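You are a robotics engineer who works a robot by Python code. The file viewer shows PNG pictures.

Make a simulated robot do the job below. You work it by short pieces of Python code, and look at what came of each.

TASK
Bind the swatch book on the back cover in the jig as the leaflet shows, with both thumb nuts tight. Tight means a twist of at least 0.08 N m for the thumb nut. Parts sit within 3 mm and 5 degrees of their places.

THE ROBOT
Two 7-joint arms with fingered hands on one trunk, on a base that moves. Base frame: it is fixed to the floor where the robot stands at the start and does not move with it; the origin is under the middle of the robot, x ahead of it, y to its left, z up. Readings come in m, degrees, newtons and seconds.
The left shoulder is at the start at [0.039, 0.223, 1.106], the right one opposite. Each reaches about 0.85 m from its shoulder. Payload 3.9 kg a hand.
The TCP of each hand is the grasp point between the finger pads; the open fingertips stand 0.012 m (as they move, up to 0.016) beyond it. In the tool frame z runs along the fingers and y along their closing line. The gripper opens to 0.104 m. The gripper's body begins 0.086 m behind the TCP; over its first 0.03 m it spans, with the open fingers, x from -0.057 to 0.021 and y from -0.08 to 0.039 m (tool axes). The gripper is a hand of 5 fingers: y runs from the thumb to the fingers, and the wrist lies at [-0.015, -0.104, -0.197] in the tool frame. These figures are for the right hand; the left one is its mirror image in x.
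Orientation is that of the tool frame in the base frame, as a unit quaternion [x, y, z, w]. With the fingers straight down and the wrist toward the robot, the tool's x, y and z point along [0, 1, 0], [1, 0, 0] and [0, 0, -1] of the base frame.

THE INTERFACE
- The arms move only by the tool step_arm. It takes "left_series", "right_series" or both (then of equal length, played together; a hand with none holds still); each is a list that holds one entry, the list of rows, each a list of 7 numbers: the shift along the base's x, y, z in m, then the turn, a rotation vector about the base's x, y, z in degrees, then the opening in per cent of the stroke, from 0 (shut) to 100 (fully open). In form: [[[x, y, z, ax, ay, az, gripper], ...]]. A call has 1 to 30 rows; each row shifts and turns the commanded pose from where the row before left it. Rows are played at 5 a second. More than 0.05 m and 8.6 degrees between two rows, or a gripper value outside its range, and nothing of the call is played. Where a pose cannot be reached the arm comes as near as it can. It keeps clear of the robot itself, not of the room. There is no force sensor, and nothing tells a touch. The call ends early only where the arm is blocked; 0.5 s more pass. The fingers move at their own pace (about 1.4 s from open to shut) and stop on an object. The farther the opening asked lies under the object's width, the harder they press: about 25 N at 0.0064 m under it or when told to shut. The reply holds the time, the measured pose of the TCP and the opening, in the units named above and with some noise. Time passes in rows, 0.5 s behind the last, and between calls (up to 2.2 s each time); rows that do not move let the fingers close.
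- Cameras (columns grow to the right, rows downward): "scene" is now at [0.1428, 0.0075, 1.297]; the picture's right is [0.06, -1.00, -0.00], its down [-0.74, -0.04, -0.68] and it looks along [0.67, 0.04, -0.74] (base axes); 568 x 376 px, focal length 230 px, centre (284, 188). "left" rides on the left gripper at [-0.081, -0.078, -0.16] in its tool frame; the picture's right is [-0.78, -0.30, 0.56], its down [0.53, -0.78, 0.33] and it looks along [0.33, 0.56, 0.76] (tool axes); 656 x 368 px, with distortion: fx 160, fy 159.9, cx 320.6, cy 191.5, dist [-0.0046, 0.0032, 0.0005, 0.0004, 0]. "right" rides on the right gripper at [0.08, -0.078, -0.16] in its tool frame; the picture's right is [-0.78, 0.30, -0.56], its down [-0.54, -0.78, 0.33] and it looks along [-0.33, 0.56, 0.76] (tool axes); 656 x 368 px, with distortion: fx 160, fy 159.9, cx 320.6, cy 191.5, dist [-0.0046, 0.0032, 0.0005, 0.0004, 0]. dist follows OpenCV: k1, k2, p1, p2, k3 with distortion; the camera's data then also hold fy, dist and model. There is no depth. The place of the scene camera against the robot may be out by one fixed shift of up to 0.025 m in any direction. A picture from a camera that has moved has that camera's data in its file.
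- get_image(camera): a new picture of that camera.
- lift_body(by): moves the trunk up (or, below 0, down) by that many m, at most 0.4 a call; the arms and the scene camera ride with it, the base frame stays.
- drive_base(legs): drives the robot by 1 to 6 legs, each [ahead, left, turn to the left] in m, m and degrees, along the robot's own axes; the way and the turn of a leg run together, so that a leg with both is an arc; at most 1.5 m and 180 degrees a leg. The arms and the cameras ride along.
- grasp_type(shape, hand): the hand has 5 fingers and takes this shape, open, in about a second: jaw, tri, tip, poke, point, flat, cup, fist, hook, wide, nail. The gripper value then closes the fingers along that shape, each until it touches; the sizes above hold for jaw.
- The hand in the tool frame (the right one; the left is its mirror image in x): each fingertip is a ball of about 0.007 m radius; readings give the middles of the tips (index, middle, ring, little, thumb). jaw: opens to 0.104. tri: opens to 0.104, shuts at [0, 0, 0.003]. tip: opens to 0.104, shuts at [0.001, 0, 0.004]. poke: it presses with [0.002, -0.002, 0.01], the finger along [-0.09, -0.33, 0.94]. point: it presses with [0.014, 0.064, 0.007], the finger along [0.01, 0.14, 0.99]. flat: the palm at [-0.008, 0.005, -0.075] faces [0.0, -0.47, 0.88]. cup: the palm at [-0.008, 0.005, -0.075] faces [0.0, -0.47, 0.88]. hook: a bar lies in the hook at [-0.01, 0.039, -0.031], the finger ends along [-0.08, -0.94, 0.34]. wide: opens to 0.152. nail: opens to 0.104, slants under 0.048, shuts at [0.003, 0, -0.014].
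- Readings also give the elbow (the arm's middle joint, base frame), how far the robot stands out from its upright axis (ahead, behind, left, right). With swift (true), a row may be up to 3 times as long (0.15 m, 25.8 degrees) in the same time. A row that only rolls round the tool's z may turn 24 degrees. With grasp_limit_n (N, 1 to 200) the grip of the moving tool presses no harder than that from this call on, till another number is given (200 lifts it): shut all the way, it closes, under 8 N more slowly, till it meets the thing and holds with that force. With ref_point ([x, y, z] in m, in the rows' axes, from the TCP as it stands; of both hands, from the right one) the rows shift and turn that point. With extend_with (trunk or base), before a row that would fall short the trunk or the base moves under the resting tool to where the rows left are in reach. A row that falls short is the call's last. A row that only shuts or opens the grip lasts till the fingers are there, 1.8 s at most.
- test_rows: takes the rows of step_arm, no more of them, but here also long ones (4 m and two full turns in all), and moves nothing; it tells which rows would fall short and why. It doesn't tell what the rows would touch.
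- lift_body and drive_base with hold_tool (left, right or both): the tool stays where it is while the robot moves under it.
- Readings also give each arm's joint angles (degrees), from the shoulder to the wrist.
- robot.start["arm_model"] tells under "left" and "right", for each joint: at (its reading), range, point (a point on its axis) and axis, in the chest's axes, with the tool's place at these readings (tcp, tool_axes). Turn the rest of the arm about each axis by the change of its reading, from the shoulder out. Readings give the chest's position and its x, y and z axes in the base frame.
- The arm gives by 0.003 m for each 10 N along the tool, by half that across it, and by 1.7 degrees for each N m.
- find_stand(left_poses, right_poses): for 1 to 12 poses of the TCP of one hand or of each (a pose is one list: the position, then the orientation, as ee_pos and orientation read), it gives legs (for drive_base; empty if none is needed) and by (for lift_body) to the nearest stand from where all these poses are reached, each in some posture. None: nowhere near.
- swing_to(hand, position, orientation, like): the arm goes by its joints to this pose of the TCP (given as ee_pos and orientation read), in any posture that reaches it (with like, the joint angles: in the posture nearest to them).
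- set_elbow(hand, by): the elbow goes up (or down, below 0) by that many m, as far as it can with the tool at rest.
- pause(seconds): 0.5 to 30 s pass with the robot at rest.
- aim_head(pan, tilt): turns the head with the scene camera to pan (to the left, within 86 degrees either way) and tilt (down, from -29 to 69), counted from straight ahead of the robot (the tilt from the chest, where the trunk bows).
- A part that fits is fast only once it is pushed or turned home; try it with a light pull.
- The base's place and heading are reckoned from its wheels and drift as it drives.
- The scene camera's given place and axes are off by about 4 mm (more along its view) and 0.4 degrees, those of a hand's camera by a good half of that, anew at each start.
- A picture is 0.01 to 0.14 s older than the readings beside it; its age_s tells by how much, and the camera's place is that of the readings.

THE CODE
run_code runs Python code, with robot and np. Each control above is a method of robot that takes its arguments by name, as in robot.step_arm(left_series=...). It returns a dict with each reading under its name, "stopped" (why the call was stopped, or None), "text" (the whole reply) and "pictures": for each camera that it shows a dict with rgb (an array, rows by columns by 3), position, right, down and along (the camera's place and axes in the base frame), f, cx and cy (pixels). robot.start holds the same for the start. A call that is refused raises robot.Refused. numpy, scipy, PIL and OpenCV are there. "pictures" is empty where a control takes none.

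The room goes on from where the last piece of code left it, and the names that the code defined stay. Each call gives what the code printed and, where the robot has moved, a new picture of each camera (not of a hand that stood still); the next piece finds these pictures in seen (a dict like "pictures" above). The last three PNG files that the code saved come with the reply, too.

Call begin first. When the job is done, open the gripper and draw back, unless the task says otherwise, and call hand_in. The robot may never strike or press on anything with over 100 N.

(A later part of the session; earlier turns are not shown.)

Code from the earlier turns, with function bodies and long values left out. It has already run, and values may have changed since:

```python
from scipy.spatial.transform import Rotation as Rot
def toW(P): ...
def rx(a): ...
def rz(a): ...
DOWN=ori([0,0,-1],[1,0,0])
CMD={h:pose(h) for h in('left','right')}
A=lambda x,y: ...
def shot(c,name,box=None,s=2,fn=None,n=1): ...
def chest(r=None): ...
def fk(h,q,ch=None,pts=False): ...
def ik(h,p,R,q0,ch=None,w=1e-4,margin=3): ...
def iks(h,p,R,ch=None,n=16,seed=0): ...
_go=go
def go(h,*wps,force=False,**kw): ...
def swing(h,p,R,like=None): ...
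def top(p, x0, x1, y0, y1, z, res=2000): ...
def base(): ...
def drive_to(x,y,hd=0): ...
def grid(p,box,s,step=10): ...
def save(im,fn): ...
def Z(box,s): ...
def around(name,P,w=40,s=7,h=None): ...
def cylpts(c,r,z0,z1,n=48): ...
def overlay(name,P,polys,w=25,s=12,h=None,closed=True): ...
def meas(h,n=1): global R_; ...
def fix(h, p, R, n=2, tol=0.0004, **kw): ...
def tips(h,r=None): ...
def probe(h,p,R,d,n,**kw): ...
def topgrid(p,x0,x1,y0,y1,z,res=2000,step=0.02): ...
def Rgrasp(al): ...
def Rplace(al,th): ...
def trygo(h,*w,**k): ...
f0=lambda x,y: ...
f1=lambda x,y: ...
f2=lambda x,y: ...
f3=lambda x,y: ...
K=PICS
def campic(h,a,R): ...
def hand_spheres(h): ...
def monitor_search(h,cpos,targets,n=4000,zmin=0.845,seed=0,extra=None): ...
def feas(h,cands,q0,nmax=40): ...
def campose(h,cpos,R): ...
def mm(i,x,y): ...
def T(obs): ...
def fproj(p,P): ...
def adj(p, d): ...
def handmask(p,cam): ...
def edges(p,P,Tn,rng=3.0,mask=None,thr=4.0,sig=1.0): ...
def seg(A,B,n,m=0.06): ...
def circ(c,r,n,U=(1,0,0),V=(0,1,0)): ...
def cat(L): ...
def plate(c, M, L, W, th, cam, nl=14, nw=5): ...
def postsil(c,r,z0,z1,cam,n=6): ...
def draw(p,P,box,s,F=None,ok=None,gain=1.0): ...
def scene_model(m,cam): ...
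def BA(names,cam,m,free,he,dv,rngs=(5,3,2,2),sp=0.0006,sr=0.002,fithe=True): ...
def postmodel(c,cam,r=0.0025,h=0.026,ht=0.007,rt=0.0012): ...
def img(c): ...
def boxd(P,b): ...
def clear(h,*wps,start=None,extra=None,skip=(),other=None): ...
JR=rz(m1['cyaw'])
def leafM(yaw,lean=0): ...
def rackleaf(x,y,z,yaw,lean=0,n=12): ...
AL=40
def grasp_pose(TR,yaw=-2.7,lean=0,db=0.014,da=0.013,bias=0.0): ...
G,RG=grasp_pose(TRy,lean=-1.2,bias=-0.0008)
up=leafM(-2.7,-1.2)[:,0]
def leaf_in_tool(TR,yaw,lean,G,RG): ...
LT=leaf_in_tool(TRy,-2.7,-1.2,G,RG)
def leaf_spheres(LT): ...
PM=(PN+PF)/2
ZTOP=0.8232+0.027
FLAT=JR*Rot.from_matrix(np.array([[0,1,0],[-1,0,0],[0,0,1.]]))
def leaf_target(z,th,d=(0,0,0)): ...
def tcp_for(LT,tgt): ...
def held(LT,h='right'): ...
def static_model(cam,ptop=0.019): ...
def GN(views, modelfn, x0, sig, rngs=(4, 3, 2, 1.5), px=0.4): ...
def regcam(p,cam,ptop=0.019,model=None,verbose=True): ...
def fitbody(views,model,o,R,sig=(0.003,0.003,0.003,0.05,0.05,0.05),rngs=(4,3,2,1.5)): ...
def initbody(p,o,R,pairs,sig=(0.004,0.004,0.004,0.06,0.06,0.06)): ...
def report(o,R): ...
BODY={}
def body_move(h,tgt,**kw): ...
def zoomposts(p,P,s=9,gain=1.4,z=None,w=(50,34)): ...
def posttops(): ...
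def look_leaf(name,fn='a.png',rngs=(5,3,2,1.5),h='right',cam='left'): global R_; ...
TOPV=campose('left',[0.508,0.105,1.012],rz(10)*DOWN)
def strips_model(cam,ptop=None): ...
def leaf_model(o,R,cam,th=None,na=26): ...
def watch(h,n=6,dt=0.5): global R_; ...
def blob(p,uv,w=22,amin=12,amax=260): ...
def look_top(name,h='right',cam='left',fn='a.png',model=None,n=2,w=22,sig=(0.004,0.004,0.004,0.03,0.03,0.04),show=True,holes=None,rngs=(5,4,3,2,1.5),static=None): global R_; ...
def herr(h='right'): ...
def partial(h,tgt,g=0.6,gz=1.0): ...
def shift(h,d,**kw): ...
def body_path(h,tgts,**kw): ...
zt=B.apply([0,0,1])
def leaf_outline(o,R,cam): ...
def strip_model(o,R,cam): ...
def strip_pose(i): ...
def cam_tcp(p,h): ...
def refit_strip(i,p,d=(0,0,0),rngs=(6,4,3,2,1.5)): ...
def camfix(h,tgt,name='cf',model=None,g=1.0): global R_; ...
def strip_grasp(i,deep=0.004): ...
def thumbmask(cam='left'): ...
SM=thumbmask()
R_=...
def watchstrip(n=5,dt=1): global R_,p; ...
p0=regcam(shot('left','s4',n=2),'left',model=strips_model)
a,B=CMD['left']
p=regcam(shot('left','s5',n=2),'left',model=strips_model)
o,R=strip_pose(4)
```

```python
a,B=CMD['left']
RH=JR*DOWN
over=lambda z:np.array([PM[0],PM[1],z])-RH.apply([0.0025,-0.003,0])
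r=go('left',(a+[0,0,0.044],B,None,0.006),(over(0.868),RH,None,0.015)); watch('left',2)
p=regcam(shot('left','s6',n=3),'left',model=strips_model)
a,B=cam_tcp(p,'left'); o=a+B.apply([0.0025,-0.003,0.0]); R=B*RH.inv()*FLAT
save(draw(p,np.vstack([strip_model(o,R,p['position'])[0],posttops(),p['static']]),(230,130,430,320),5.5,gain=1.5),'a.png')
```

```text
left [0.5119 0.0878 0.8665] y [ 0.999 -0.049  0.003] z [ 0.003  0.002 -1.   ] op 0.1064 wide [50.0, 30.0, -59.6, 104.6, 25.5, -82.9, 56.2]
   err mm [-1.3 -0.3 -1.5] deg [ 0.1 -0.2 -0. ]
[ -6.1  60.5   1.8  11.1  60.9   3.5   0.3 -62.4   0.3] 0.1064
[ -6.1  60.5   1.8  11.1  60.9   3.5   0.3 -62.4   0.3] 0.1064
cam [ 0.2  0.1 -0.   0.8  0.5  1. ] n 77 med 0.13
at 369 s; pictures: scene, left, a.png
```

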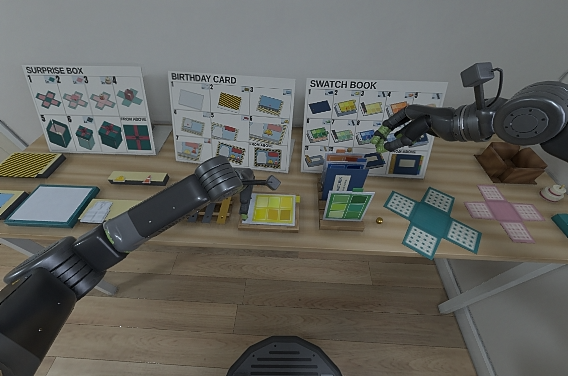

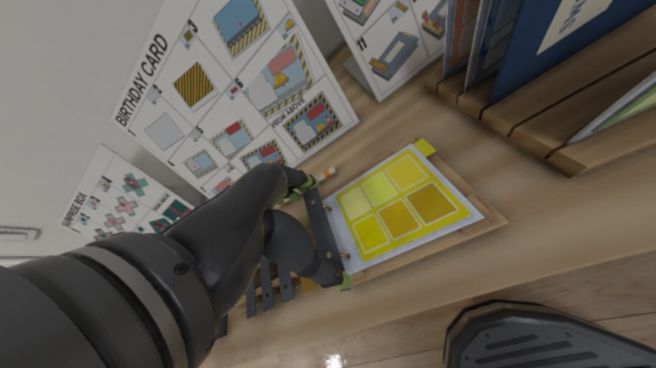

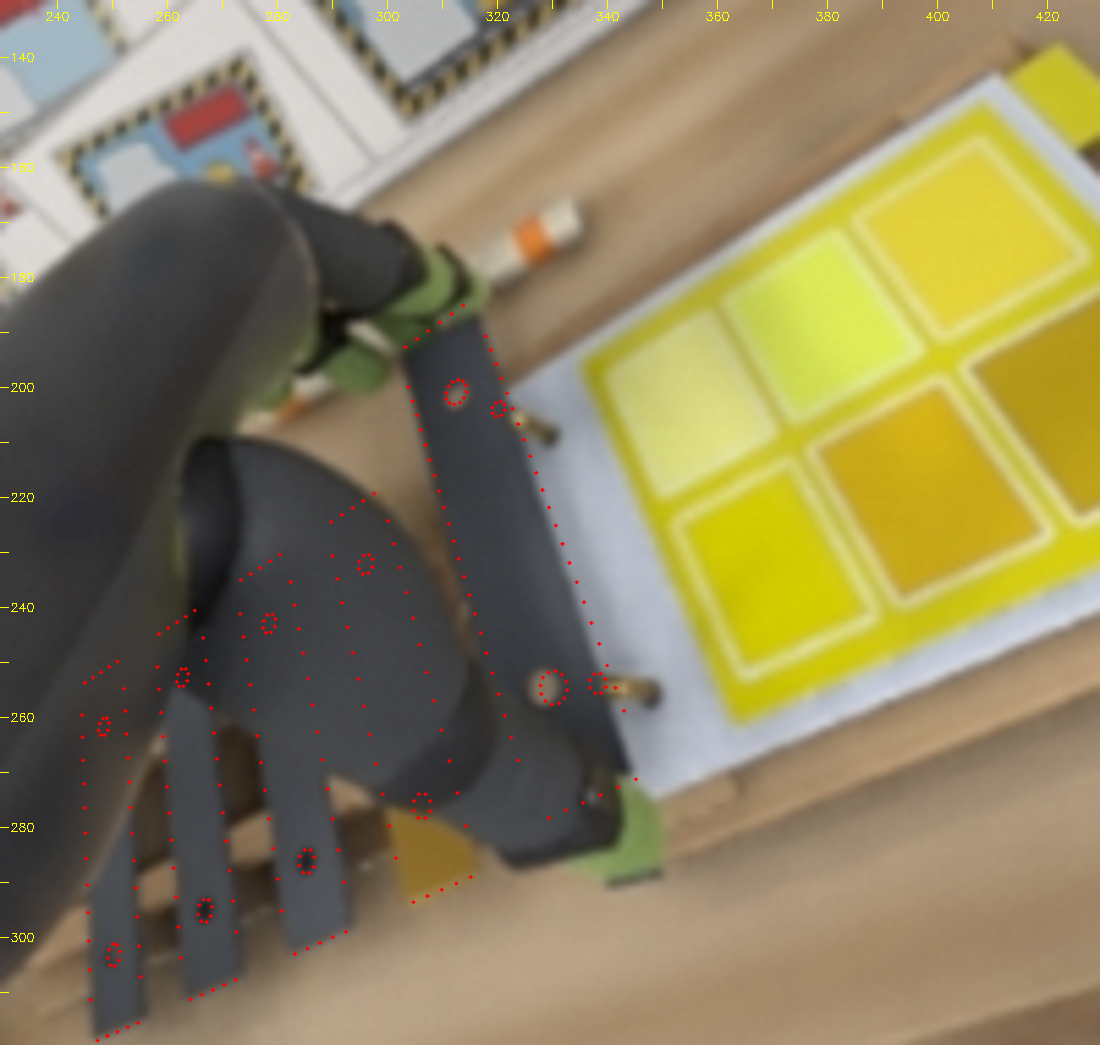

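```python
MAT=dict(a0=0.0135,a1=0.134,b=0.051,h=0.001)
def mat_model(o,R,cam,mat=None):
    m=mat or MAT; M=R.as_matrix(); P=lambda a,b:o+M@[a,b,m['h']]
    return cat([seg(P(m['a0'],-m['b']),P(m['a0'],m['b']),16),seg(P(m['a0'],-m['b']),P(m['a1'],-m['b']),16),seg(P(m['a0'],m['b']),P(m['a1'],m['b']),16),seg(P(m['a1'],-m['b']),P(m['a1'],m['b']),14)])
def leaf_rim(o,R,cam):
    M=R.as_matrix(); P=lambda a,b:o+M@[a,b,0]
    return cat([seg(P(-0.012,-0.055),P(-0.012,0.055),20),seg(P(-0.012,-0.055),P(0.138,-0.055),24),seg(P(-0.012,0.055),P(0.138,0.055),24)])
def fit_flat(p,z,cam='left',model=leaf_rim,rngs=(4,3,2,1.5)):
    o,R=fitbody([(p,cam)],model,*leaf_target(z,0),sig=(0.001,0.001,0.002,0.002,0.002,0.01),rngs=rngs); report(o,R); print('z',o[2]); return o,R
p16=regcam(K['h16'],'left',model=strips_model); TOPLEAF=fit_flat(p16,0.8252)
def fn(x,p): return (p,*mat_model(*TOPLEAF,None,dict(a0=x[0],a1=x[1],b=x[2],h=x[3])))
ps6=regcam(K['s6'],'left',model=lambda c,t:cat([strips_model(c),leaf_rim(*TOPLEAF,c)]))
x,C,e,obs=GN([(p16,'left'),(ps6,SM)],fn,[0.0135,0.134,0.051,0.001],[0.003,0.003,0.003,0.0005]); print(x,np.sqrt(np.diag(C)),np.median(np.abs(e)))
MAT=dict(a0=x[0],a1=x[1],b=x[2],h=x[3])
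save(np.hstack([draw(p16,np.vstack([mat_model(*TOPLEAF,None)[0],leaf_rim(*TOPLEAF,None)[0]]),(400,130,656,360),3,gain=1.3),draw(ps6,np.vstack([mat_model(*TOPLEAF,None)[0],leaf_rim(*TOPLEAF,None)[0]]),(290,100,520,330),3,gain=1.3)]),'a.png')
```

```text
cam [-0.4 -0.4  0.5 -1.2 -0.9 -1.8] n 131 med 0.23
body n 54 med 0.09 sd mm [0.09 0.07 0.2 ] deg [0.11 0.11 0.08]
near hole - post xy mm [-0.85  0.11] z above top -24.97
far hole - post xy mm [-0.86 -0.09] z above top -24.98
rel flat rotvec [-0.    0.   -0.16]
z 0.8252252203849044
cam [-0.4  0.4  2.1 -1.2 -0.6 -1.9] n 126 med 0.12
[0.0161 0.1358 0.0486 0.0026] [0.0001 0.0001 0.0001 0.0002] 0.19612974354826213
at 369 s; pictures: a.png
```

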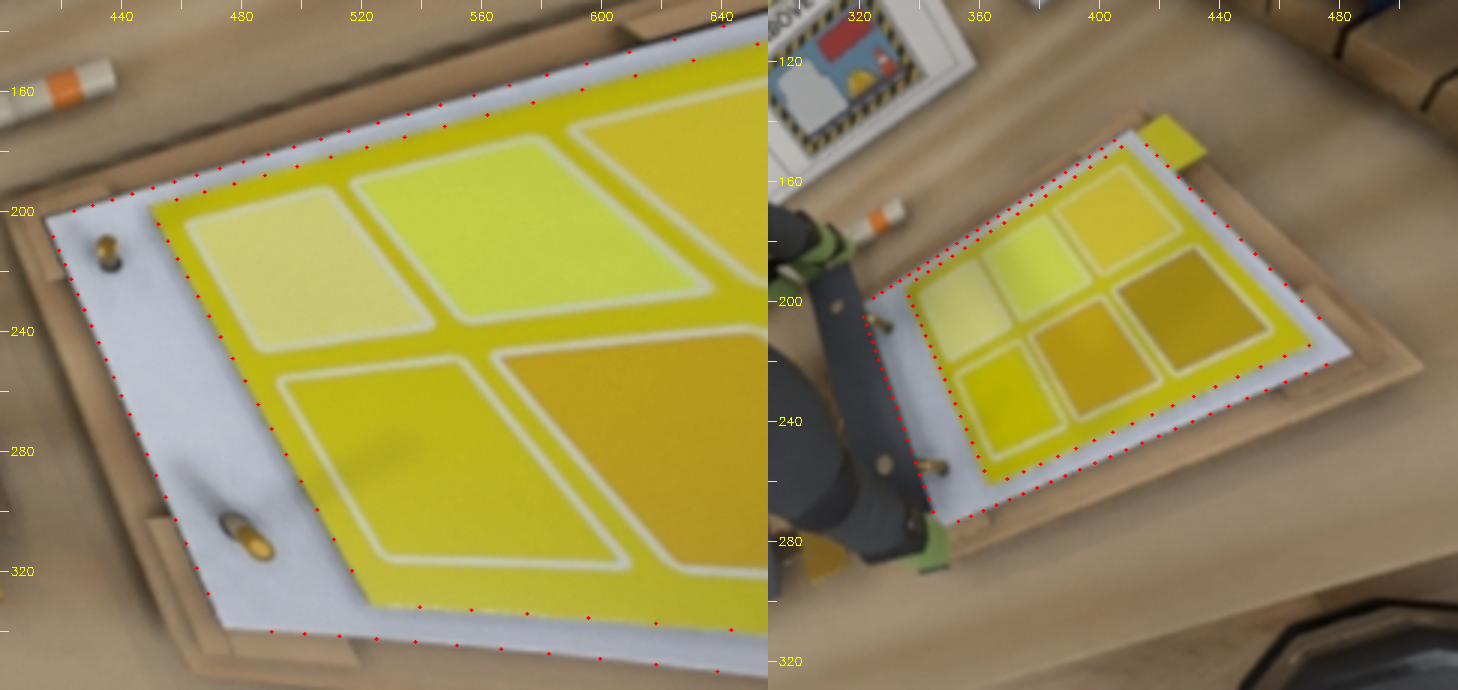

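```python
def leaf_rim3(o,R,cam):
    M=R.as_matrix(); P=lambda a,b:o+M@[a,b,0]
    return cat([seg(P(0.138,-0.055),P(0.138,0.02),14),seg(P(0.0,-0.055),P(0.138,-0.055),20),seg(P(0.008,0.055),P(0.138,0.055),20)])
ps6=regcam(K['s6'],'left',model=lambda c,t:cat([strips_model(c),leaf_rim3(*TOPLEAF,c)]))
x,C,e,obs=GN([(p16,'left'),(ps6,SM)],fn,[0.0145,0.134,0.0502,0.002],[0.003,0.003,0.003,0.0005],rngs=(2.5,2,1.5,1.5)); print(x,np.sqrt(np.diag(C)),np.median(np.abs(e)))
MAT=dict(a0=x[0],a1=x[1],b=x[2],h=x[3])
def stack_model(c,t=None): return cat([leaf_rim3(*TOPLEAF,c),mat_model(*TOPLEAF,c)])
def look_strip(name,fn='a.png',show=True,n=3,sig=(0.002,0.002,0.0015,0.1,0.02,0.03),model=None):
    global R_,INH
    R_=robot.pause(seconds=0.5)
    p=regcam(shot('left',name,n=n),'left',model=model or stack_model); K[name+'r']=p; a,B=cam_tcp(p,'left')
    o,R=fitbody([(p,SM)],strip_model,a+B.apply(INH[0]),B*INH[1],sig=sig,rngs=(3,2,1.5))
    print('in hand',(B.inv().apply(o-a)*1000).round(1),(np.array(R_['left_fingertips'])[[0,1,4]]*1000).ravel()); report(o,R); BODY['left']=(o,R)
    if show:
        Pp=np.vstack([strip_model(o,R,p['position'])[0],posttops(),p['static']])
        save(np.hstack([draw(p,Pp,(285,170,375,290),8,gain=1.5),draw(p,Pp[:1],(285,170,375,290),8,gain=1.7)]),fn)
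    return p
INH=(np.array([0.0025,-0.003,0.0]),RH.inv()*FLAT)
p=look_strip('s7')
```

```text
cam [ 0.4 -0.8  1.1 -2.9 -1.3 -0.3] n 129 med 0.14
[0.0163 0.1314 0.0487 0.0023] [0.0001 0.0001 0.0001 0.0002] 0.09014790475048094
cam [-0.  -0.4  1.  -2.  -0.2 -1.8] n 111 med 0.12
body n 64 med 0.11 sd mm [0.41 0.5  0.97] deg [1.24 0.65 0.35]
in hand [ 4.4 -2.2  1.6] [ -6.1  60.5   1.8  11.1  60.9   3.5   0.3 -62.4   0.3]
near hole - post xy mm [0.09 2.74] z above top 17.83
far hole - post xy mm [0.02 2.13] z above top 15.38
rel flat rotvec [ 3.74  1.99 -0.57]
at 369 s; pictures: scene, a.png
```

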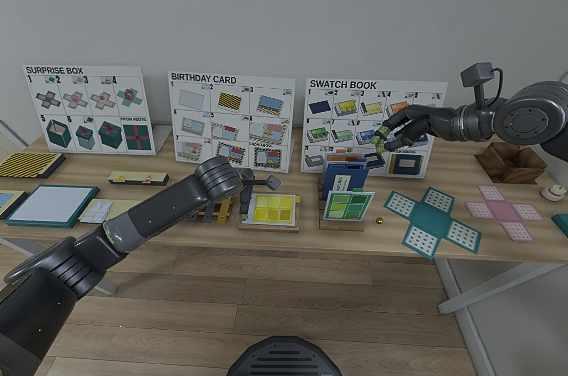

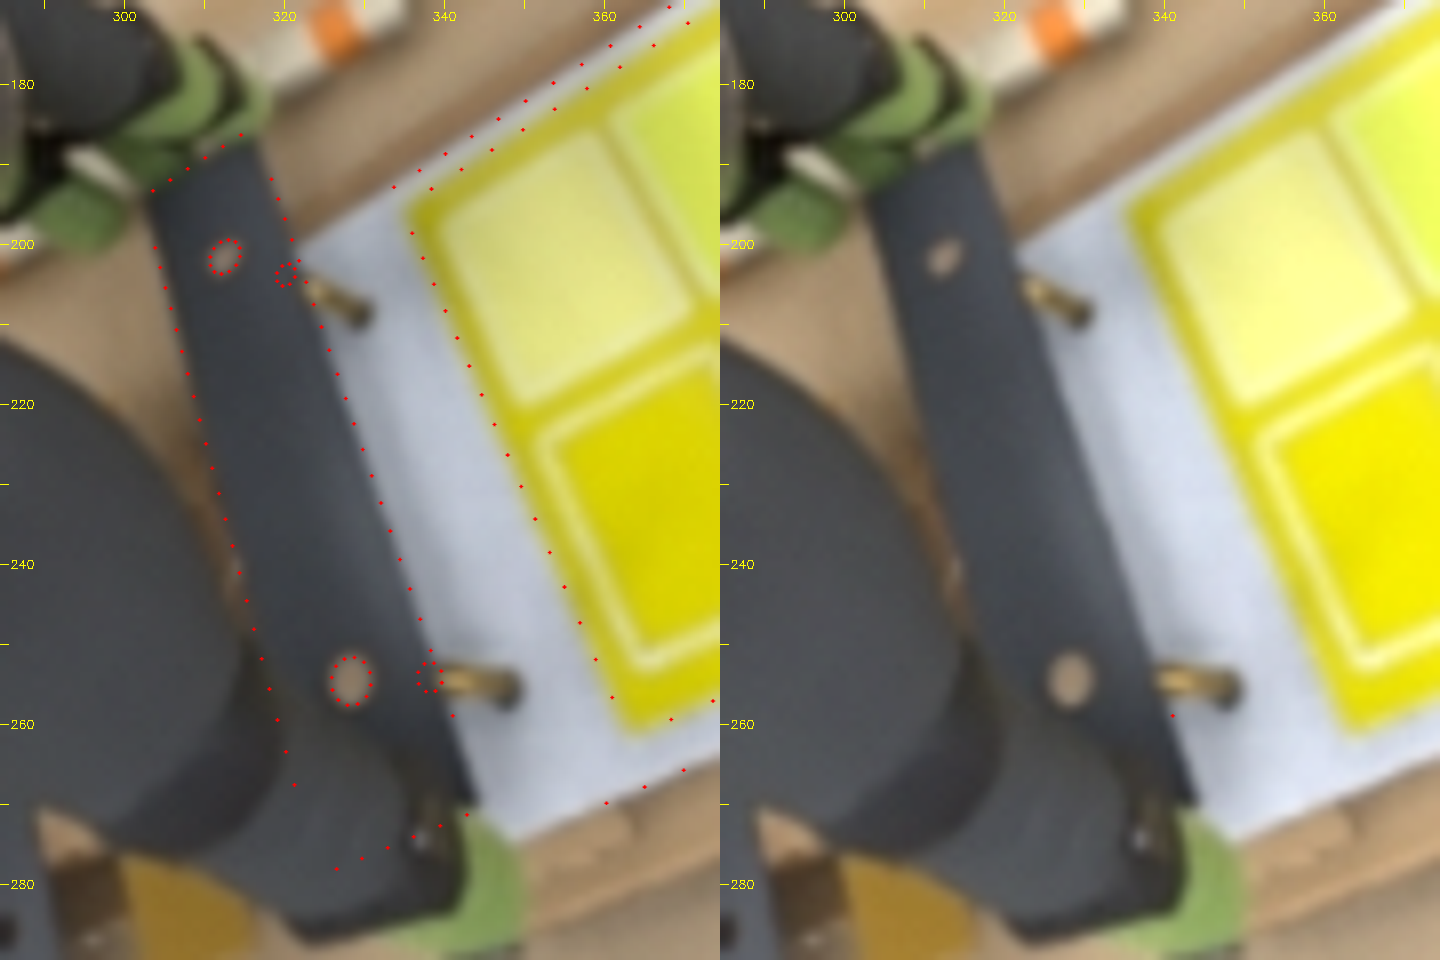

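```python
def set_inh():
    global INH
    a,B=cam_tcp(p,'left'); o,R=BODY['left']; INH=(B.inv().apply(o-a),B.inv()*R)
set_inh()
o,R=BODY['left']; rv=(JR.inv()*R*FLAT.inv()*JR).as_rotvec()
Rt=JR*Rot.from_rotvec([rv[0]*0.5,rv[1]*0.3,0])*JR.inv()*FLAT
body_path('left',[(np.array([PM[0],PM[1],ZTOP+0.010]),Rt),(np.array([PM[0],PM[1],ZTOP+0.004]),Rt)],step=0.003,ang=1)
p=look_strip('s8')
```

```text
left [0.5127 0.0864 0.8548] y [ 0.999 -0.034  0.026] z [ 0.025 -0.029 -0.999] op 0.1064 wide [47.8, 30.3, -59.5, 104.5, 23.2, -80.0, 58.1]
   err mm [-0.4  0.6 -0.8] deg [ 0.3 -0.1  0.2]
cam [-0.8 -0.6 -0.3 -1.  -0.2 -0.8] n 104 med 0.13
body n 60 med 0.12 sd mm [0.46 0.47 0.99] deg [1.31 0.66 0.36]
in hand [ 4.6 -2.4  2.2] [ -6.1  60.5   1.8  11.1  60.9   3.5   0.3 -62.4   0.3]
near hole - post xy mm [ 0.07 -0.27] z above top 4.4
far hole - post xy mm [0.08 0.31] z above top 3.16
rel flat rotvec [3.73 1.03 0.45]
at 371 s; pictures: scene, left, a.png
```

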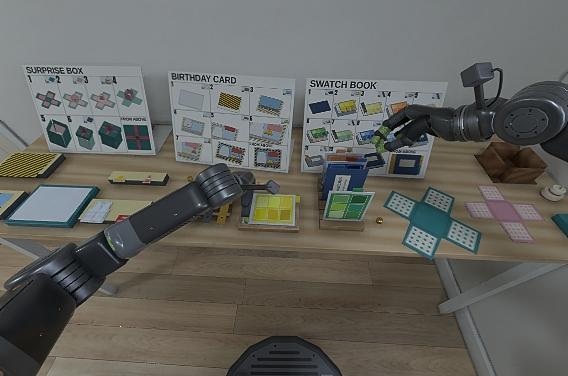

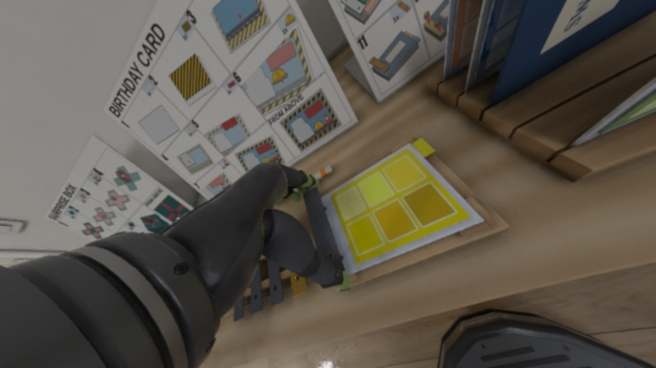

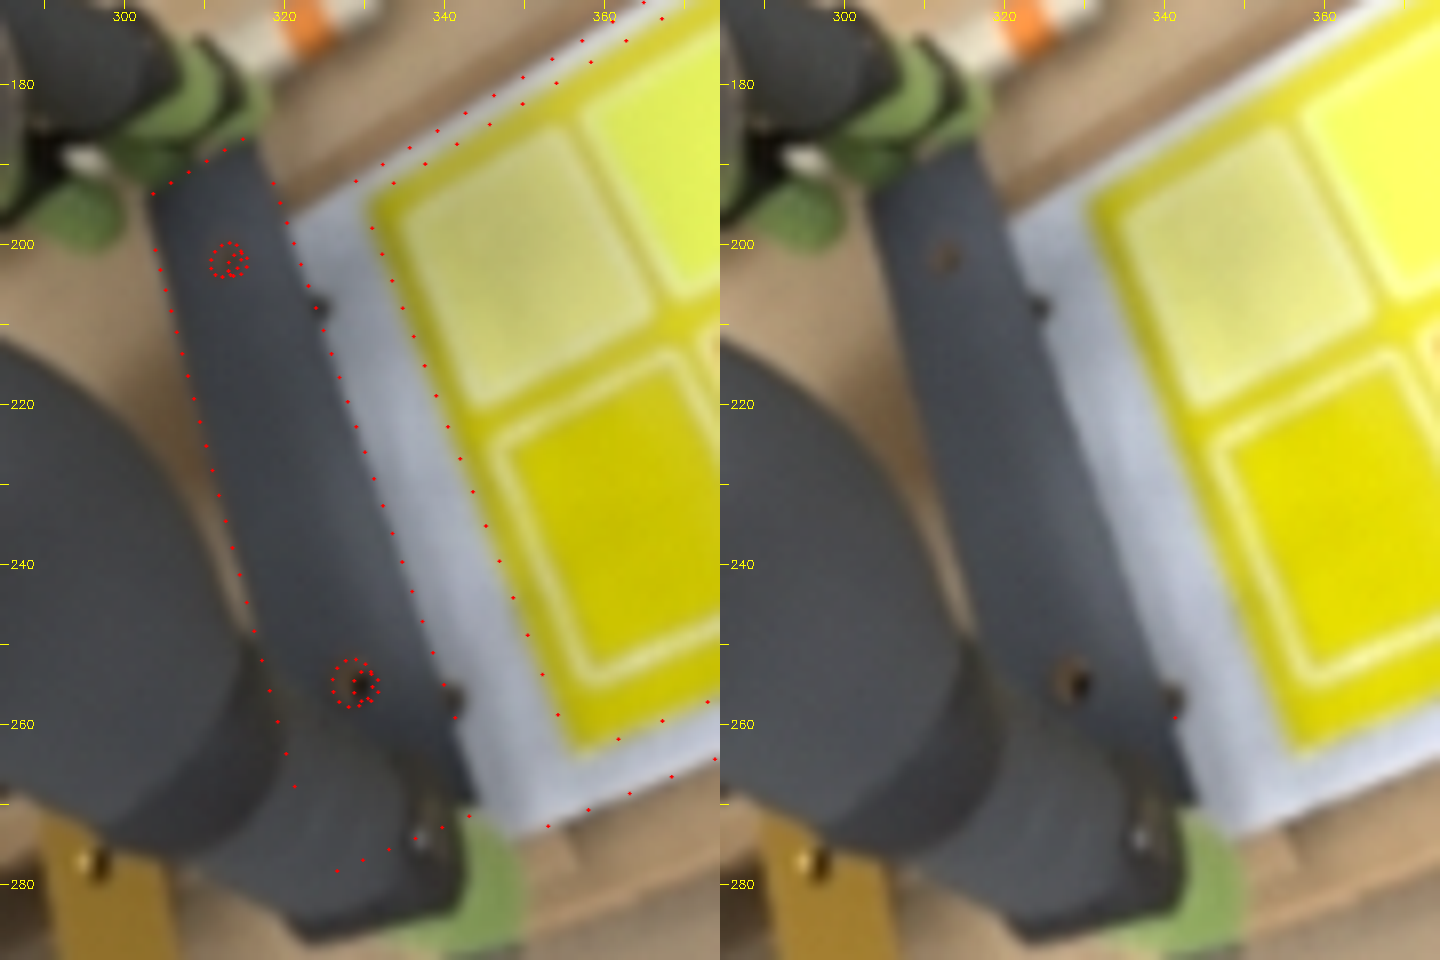

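```python
set_inh(); shift('left',[0,0,-0.007],step=0.001)
p=look_strip('s9')
```

```text
left [0.5124 0.0866 0.8481] y [ 0.999 -0.034  0.023] z [ 0.022 -0.031 -0.999] op 0.1064 wide [47.1, 30.2, -59.7, 103.8, 22.6, -79.0, 58.1]
   err mm [-0.7  0.8 -0.5] deg [0.1 0.1 0.2]
cam [-0.4  0.1 -0.3 -1.5  0.2 -0.6] n 103 med 0.13
body n 63 med 0.13 sd mm [0.45 0.48 1.01] deg [1.37 0.64 0.34]
in hand [ 4.8 -1.7  2.5] [ -6.1  60.5   1.8  11.1  60.9   3.5   0.3 -62.4   0.3]
near hole - post xy mm [1.1 0.2] z above top -2.97
far hole - post xy mm [1.11 0.96] z above top -4.83
rel flat rotvec [5.1  1.55 0.55]
at 373 s; pictures: scene, left, a.png
```

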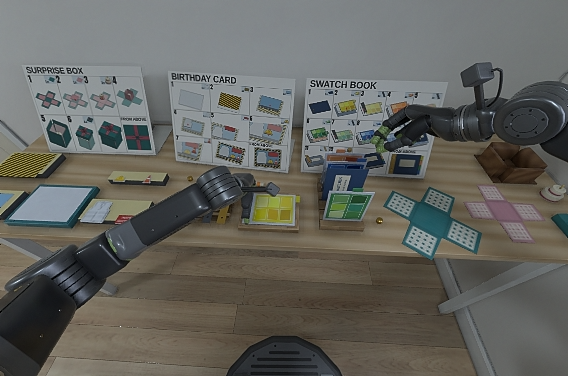

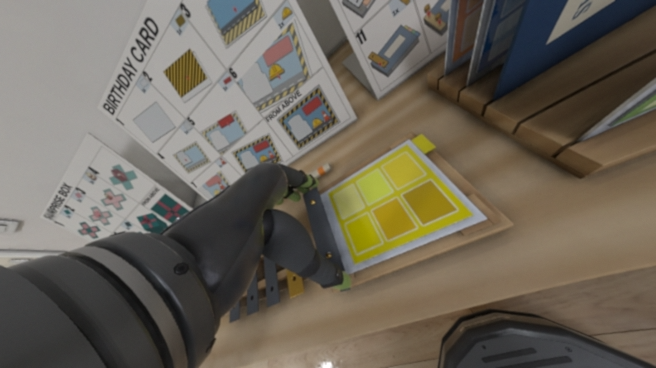

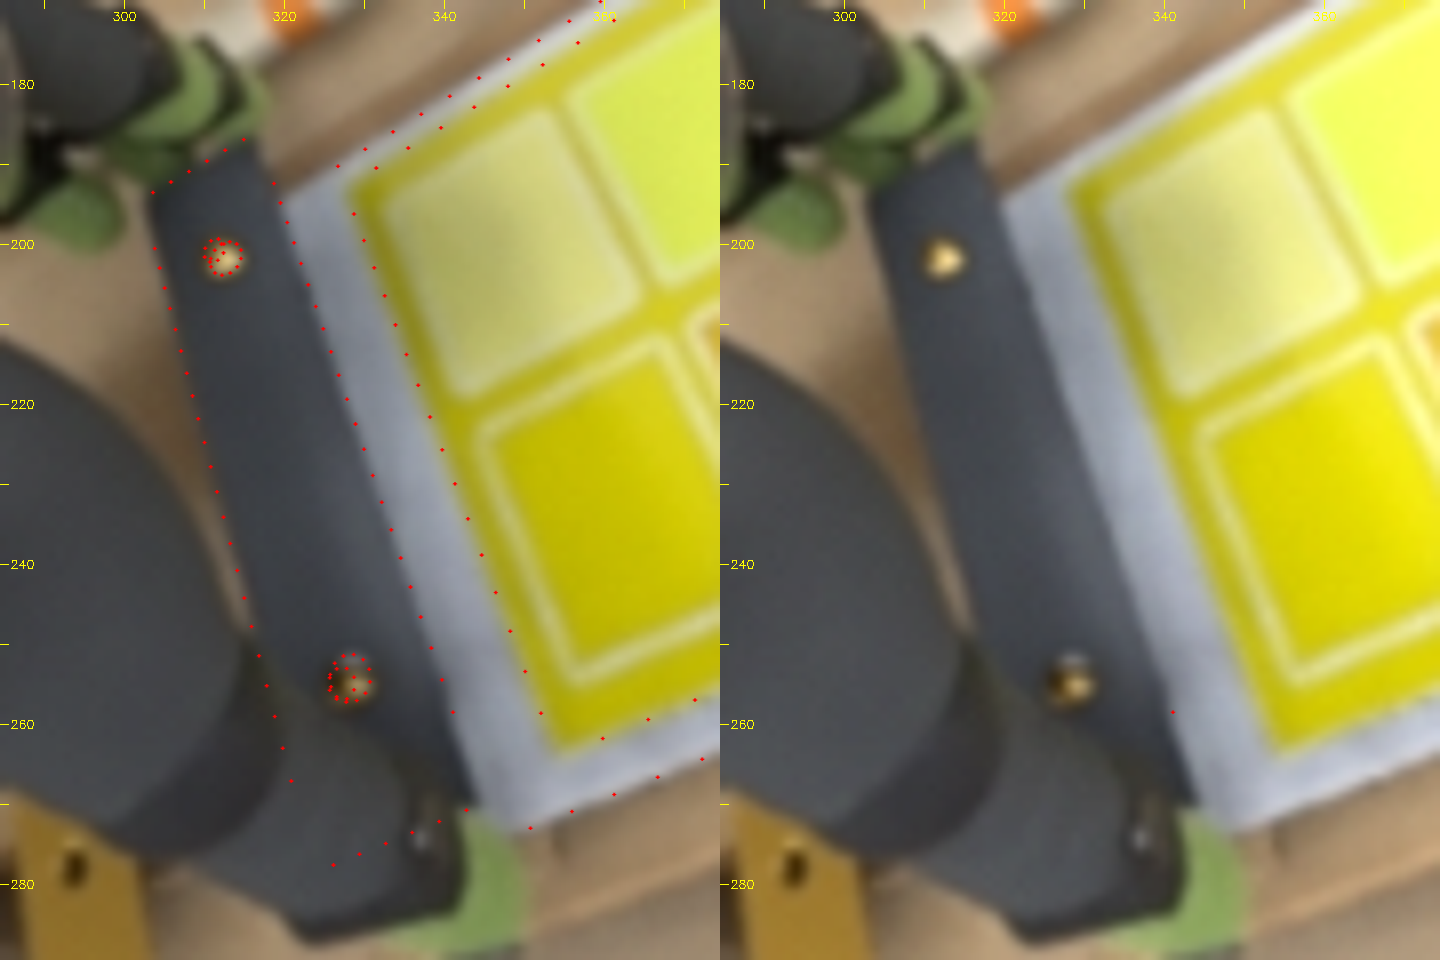

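```python
shift('left',[-0.0006,-0.0003,-0.011],step=0.002)
p=look_strip('s10',show=False)
r=go('left',(None,None,79)); R_=robot.pause(seconds=0.5)
a,B=CMD['left']; r=go('left',(a+[0,0,0.035],B),step=0.007)
r=go('left',([0.54,0.16,0.885],JR*DOWN),([0.555,0.198,0.87],rz(10)*DOWN,30),step=0.02)
r=robot.grasp_type(shape='tri',hand='left') if False else r
r=go('left',(TOPV[0],TOPV[1],15)); R_=robot.pause(seconds=0.7)
p=regcam(shot('left','s11',n=2),'left',model=strips_model)
o,R=fitbody([(p,'left')],strip_model,*leaf_target(0.8272,0),sig=(0.001,0.001,0.003,0.01,0.02,0.02)); report(o,R); print(o)
save(draw(p,np.vstack([strip_model(o,R,p['position'])[0],posttops()]),(320,130,656,368),3.6,gain=1.3),'a.png')
```

```text
left [0.5099 0.084  0.8386] y [ 0.999 -0.031  0.029] z [ 0.028 -0.029 -0.999] op 0.1064 wide [46.2, 30.0, -60.1, 103.2, 21.4, -77.8, 58.4]
   err mm [-2.6 -1.5  1. ] deg [ 0.2 -0.3  0.4]
cam [-0.9  0.6 -0.7 -1.3 -0.4 -0.7] n 100 med 0.13
body n 35 med 0.09 sd mm [0.5  0.57 1.08] deg [3.13 0.74 0.47]
in hand [ 7.  -4.4  0.7] [ -6.4  61.2   2.   11.2  60.8   3.1   0.3 -62.4   0.3]
near hole - post xy mm [-2.54  1.83] z above top -11.88
far hole - post xy mm [-2.54  1.74] z above top -11.26
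rel flat rotvec [-2.66 -0.51 -0.08]
left [0.5108 0.0858 0.8366] y [ 0.999 -0.031  0.025] z [ 0.024 -0.03  -0.999] op 0.1154 wide [46.1, 30.0, -60.1, 103.1, 21.5, -77.8, 58.3]
   err mm [-1.7  0.3 -1. ] deg [ 0.2 -0.   0.4]
left [0.5113 0.0861 0.8711] y [ 0.999 -0.035  0.026] z [ 0.025 -0.032 -0.999] op 0.1155 wide [49.2, 30.6, -59.1, 105.9, 24.7, -81.9, 58.1]
   err mm [-1.2  0.6 -1.5] deg [ 0.1 -0.1  0.1]
left [0.5537 0.1992 0.8689] y [0.985 0.172 0.007] z [ 0.007  0.001 -1.   ] op 0.0531 wide [50.1, 38.6, -54.4, 98.4, 28.4, -79.2, 57.2]
   err mm [-1.3  1.2 -1.1] deg [ 0.  -0.4 -0.1]
left [0.5689 0.1979 0.8564] y [0.985 0.172 0.004] z [ 0.003  0.002 -1.   ] op 0.0274 wide [50.3, 36.6, -54.8, 93.6, 27.9, -76.5, 55.8]
   err mm [-1.  -0.1  0.4] deg [ 0.1 -0.2 -0.1]
cam [-0.1  0.5  1.  -1.1 -0.1 -1.8] n 129 med 0.21
body n 73 med 0.19 sd mm [0.18 0.06 0.29] deg [0.56 0.7  0.13]
near hole - post xy mm [-0.41  0.42] z above top -23.89
far hole - post xy mm [-0.46 -0.29] z above top -22.65
rel flat rotvec [ 0.05 -1.02 -0.58]
[0.5098 0.0909 0.8269]
at 383 s; pictures: scene, left, a.png
```

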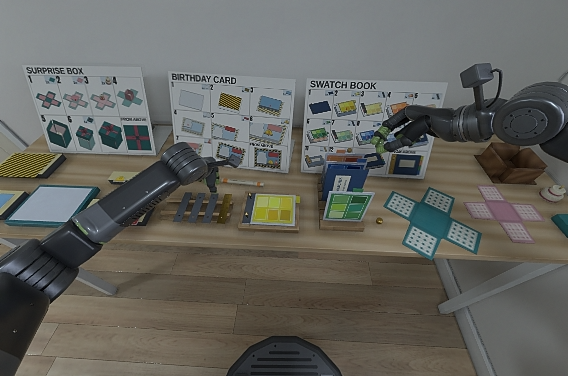

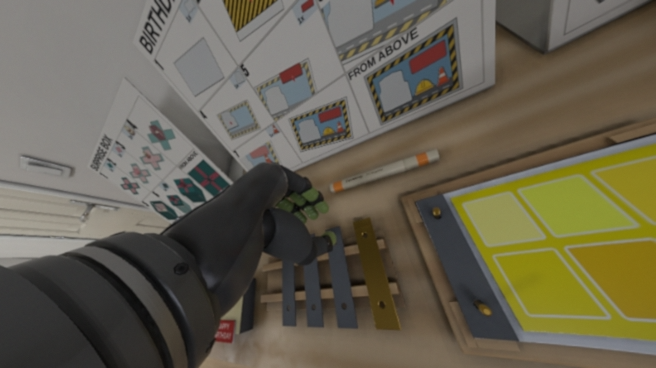

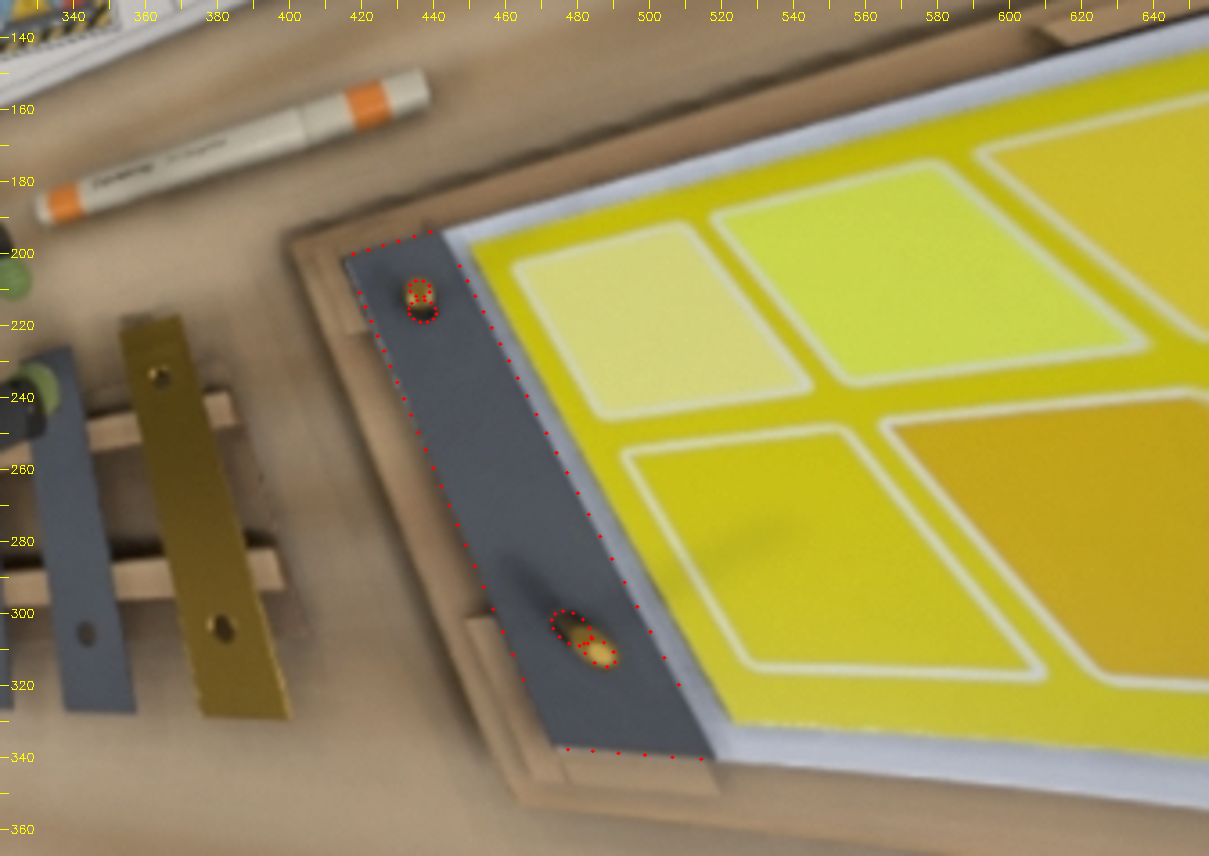

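```python
def pregrasp(TR,lean,name,bias=0.0,db=0.015,da=0.014,op=10):
    global G,RG,zt,R_
    G,RG=grasp_pose(TR,lean=lean,bias=bias,db=db,da=da); zt=RG.apply([0,0,1])
    go('right',(G-zt*0.075+[0.03,0,0.0],RG,op),step=0.03); R_=robot.pause(seconds=0.6); pa=shot('right',name+'a',n=3)
    go('right',(G-zt*0.05,RG),(G-zt*0.03,RG),step=0.02); R_=robot.pause(seconds=0.6); pb=shot('right',name+'b',n=3)
    show_rack(TR,lean,pa,pb); return pa,pb
def show_rack(TR,lean,pa,pb,yaw=-2.7):
    P=cat(rackleaf(*TR,yaw,lean,25))[0]; ims=[]
    for q in(pa,pb):
        uv=fproj(q,[TR])[0].astype(int); ims.append(draw(q,P,(uv[0]-85,uv[1]-50,uv[0]+35,uv[1]+60),6,gain=1.5))
    save(np.hstack(ims),'a.png')
TRo=np.array([0.6033,-0.2405,0.955])
pa,pb=pregrasp(TRo,0.5,'o',bias=0.001); print(toW(R_['right_elbow']))
```

```text
right [ 0.6338 -0.2759  1.0004] y [ 0.999 -0.045 -0.011] z [ 0.02   0.64  -0.768] op 0.0093 tri [84.7, 53.5, -87.0, 72.5, -69.0, 38.7, -156.9]
   err mm [ 0.4  0.1 -0.7] deg [-0.2  0.1  0.1]
right [ 0.6055 -0.2469  0.9646] y [ 0.999 -0.045 -0.011] z [ 0.02   0.64  -0.768] op 0.0093 tri [82.7, 56.1, -91.0, 82.7, -77.0, 31.0, -147.0]
   err mm [ 1.1  0.2 -2. ] deg [-0.2  0.1  0.1]
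[ 0.217  -0.4952  1.1573]
at 388 s; pictures: scene, right, a.png
```

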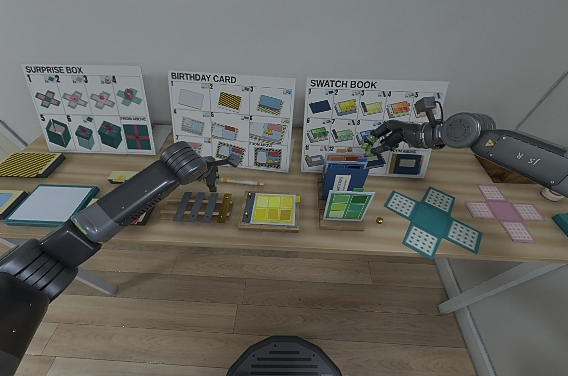

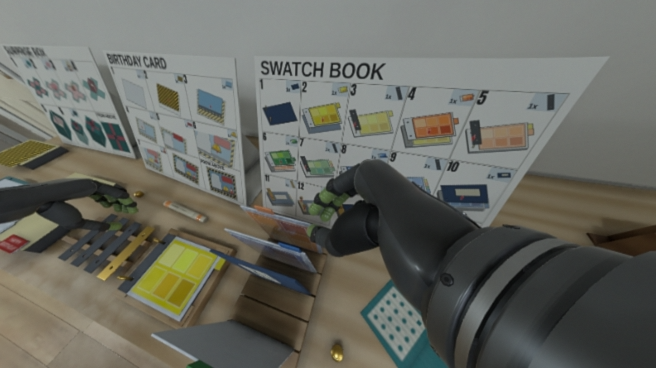

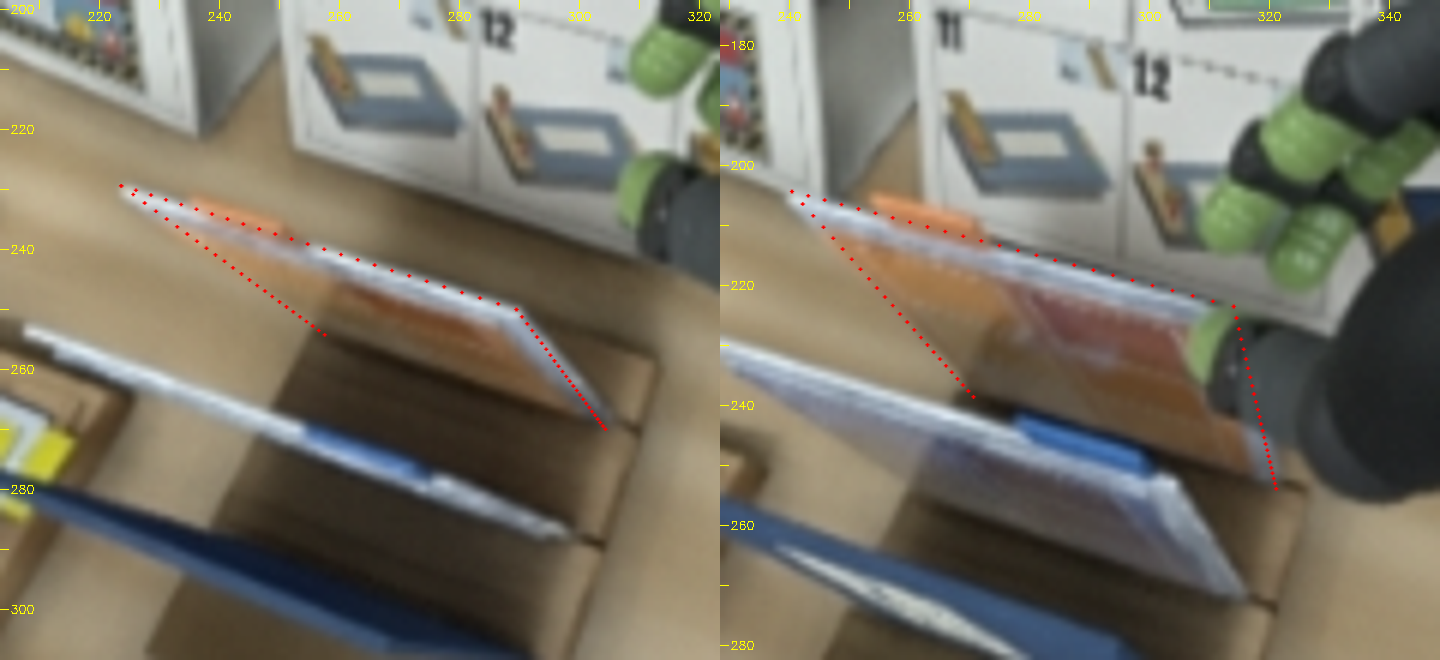

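```python
def take_leaf(TR,lean,name,bias=0.0,db=0.015,da=0.014,force=10):
    global G,RG,LT,R_,up
    G,RG=grasp_pose(TR,lean=lean,bias=bias,db=db,da=da)
    go('right',(G-zt*0.02,RG),(G,RG),step=0.005); R_=robot.pause(seconds=0.5); pa=shot('right',name+'c',n=2)
    go('right',(None,None,0),grasp_limit_n=force); watch('right',2)
    up=leafM(-2.7,lean)[:,0]; LT=leaf_in_tool(TR,-2.7,lean,G,RG)
    go('right',(G+up*0.025,RG),step=0.005); watch('right',4); pb=shot('right',name+'d',n=2)
    save(np.hstack([draw(pa,cat(rackleaf(*TR,-2.7,lean,25))[0],(230,160,370,290),5,gain=1.5),draw(pb,cat(rackleaf(*(TR+up*0.025),-2.7,lean,25))[0],(230,160,370,290),5,gain=1.5)]),'a.png')
TRo=np.array([0.6022,-0.2405,0.955])
take_leaf(TRo,0.2,'o',bias=0.0005)
```

```text
right [ 0.6042 -0.2267  0.9442] y [ 0.999 -0.044 -0.003] z [ 0.026  0.639 -0.768] op 0.0093 tri [81.0, 54.2, -92.7, 83.5, -81.3, 26.9, -143.0]
   err mm [0.5 1.1 0.5] deg [-0.2 -0.   0.2]
right [ 0.6044 -0.2267  0.9444] y [ 0.999 -0.044 -0.003] z [ 0.026  0.639 -0.768] op 0.0002 tri [81.0, 54.2, -92.7, 83.5, -81.3, 26.9, -143.0]
   err mm [0.7 1.1 0.7] deg [-0.2 -0.   0.2]
[ 8.9  5.8  3.3 -8.9  7.   3.1  0.  -8.3  3.1] 0.0002
[ 8.9  5.8  3.3 -8.9  7.   3.1  0.  -8.3  3.1] 0.0001
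right [ 0.6042 -0.2261  0.967 ] y [ 0.999 -0.044 -0.003] z [ 0.026  0.639 -0.768] op 0.0001 tri [85.1, 54.9, -94.3, 84.9, -80.8, 28.8, -141.1]
   err mm [ 0.4  1.7 -1.7] deg [-0.2 -0.   0.2]
[ 8.9  5.8  3.3 -8.9  7.   3.1  0.  -8.3  3.1] 0.0001
[ 8.9  5.8  3.3 -8.9  7.   3.1  0.  -8.3  3.1] 0.0001
[ 8.7  5.3  4.  -8.9  7.   4.2  0.  -8.3  3.1] 0.0001
[ 8.7  5.3  4.  -8.9  7.   4.2  0.  -8.3  3.1] 0.0001
at 395 s; pictures: scene, right, a.png
```

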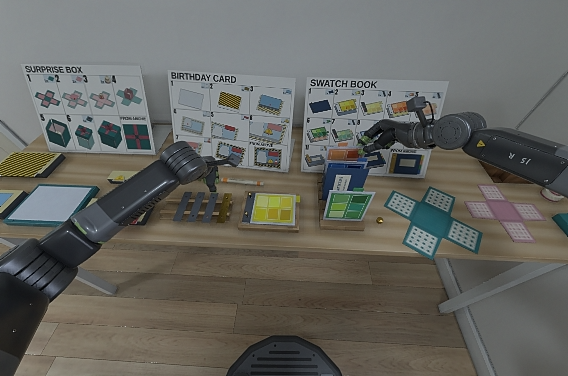

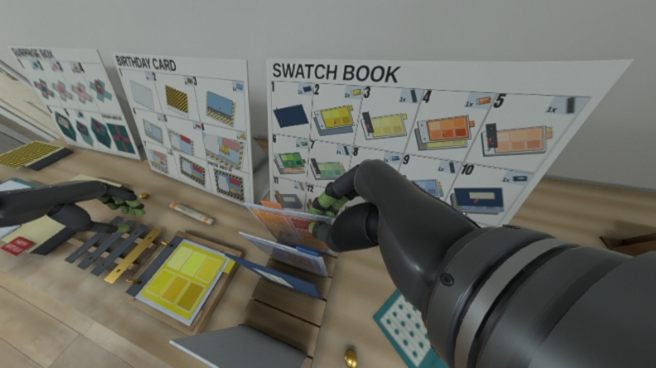

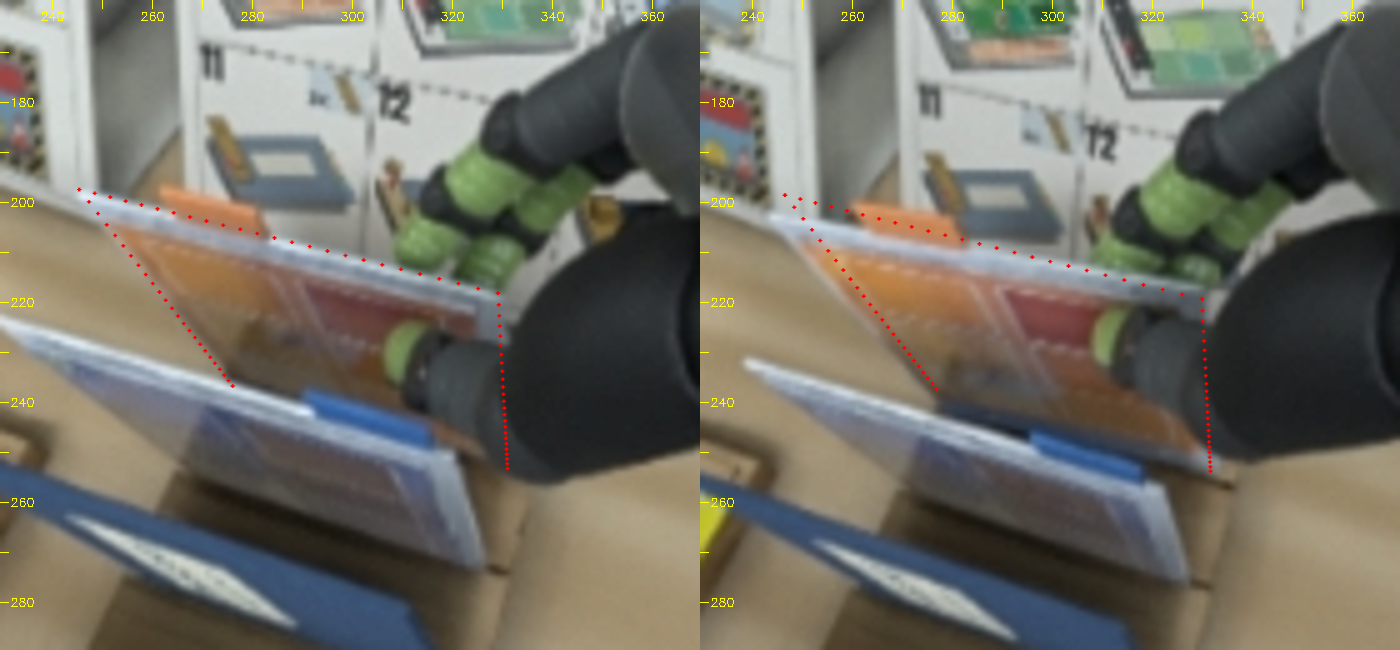

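```python
LSIDE=(TOPV[0]+[-0.01,0.13,0.03],TOPV[1])
def carry_leaf(z=0.878):
    global R_
    go('left',LSIDE,step=0.03,quiet=True)
    w=[(G+up*0.19,RG),(np.array([0.49,-0.10,1.13]),rx(-55)*JR*Rplace(AL,0)),tcp_for(LT,leaf_target(0.96,30)),tcp_for(LT,leaf_target(z,10))]
    b=clear('right',*w[1:],start=w[0],extra=leaf_spheres(LT),other=LSIDE)
    assert min(v[0] for v in b.values())>0.008
    go('right',w[0],step=0.02); go('right',*w[1:],step=0.02,ang=5); watch('right',2); print(toW(R_['right_elbow']))
    go('left',TOPV,step=0.03,quiet=True); R_=robot.pause(seconds=0.5)
    BODY['right']=leaf_target(z,10)
carry_leaf()
p=shot('left','o1',n=2)
save(draw(p,leaf_model(*BODY['right'],p['position'])[0],(390,130,656,368),3.6,gain=1.2),'a.png')
```

```text
clear {'rack': (0.019, 0, 10), 'jig': (0.036, 2, 1), 'posts': (0.023, 2, 11)}
right [ 0.6039 -0.2265  1.1335] y [ 0.999 -0.044 -0.003] z [ 0.026  0.639 -0.768] op 0.0001 tri [99.6, 54.8, -86.9, 84.3, -78.1, 48.6, -136.2]
   err mm [-0.4  1.4 -0.2] deg [-0.2 -0.   0.2]
right [ 0.4619 -0.03    0.8979] y [-0.012 -0.175 -0.985] z [ 0.673  0.727 -0.138] op 0.0014 tri [69.4, 41.5, -97.7, 119.9, -153.8, 48.4, 48.9]
   err mm [-0.2  2.1 -0.5] deg [-0.1  0.3  0.3]
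[ 8.4  5.7  3.6 -7.9  6.1  3.4 -0.3 -8.2  2.5] 0.0017
[ 8.4  5.7  3.6 -7.9  6.1  3.4 -0.3 -8.2  2.5] 0.0017
[ 0.2594 -0.4359  1.0878]
at 412 s; pictures: scene, right, a.png
```

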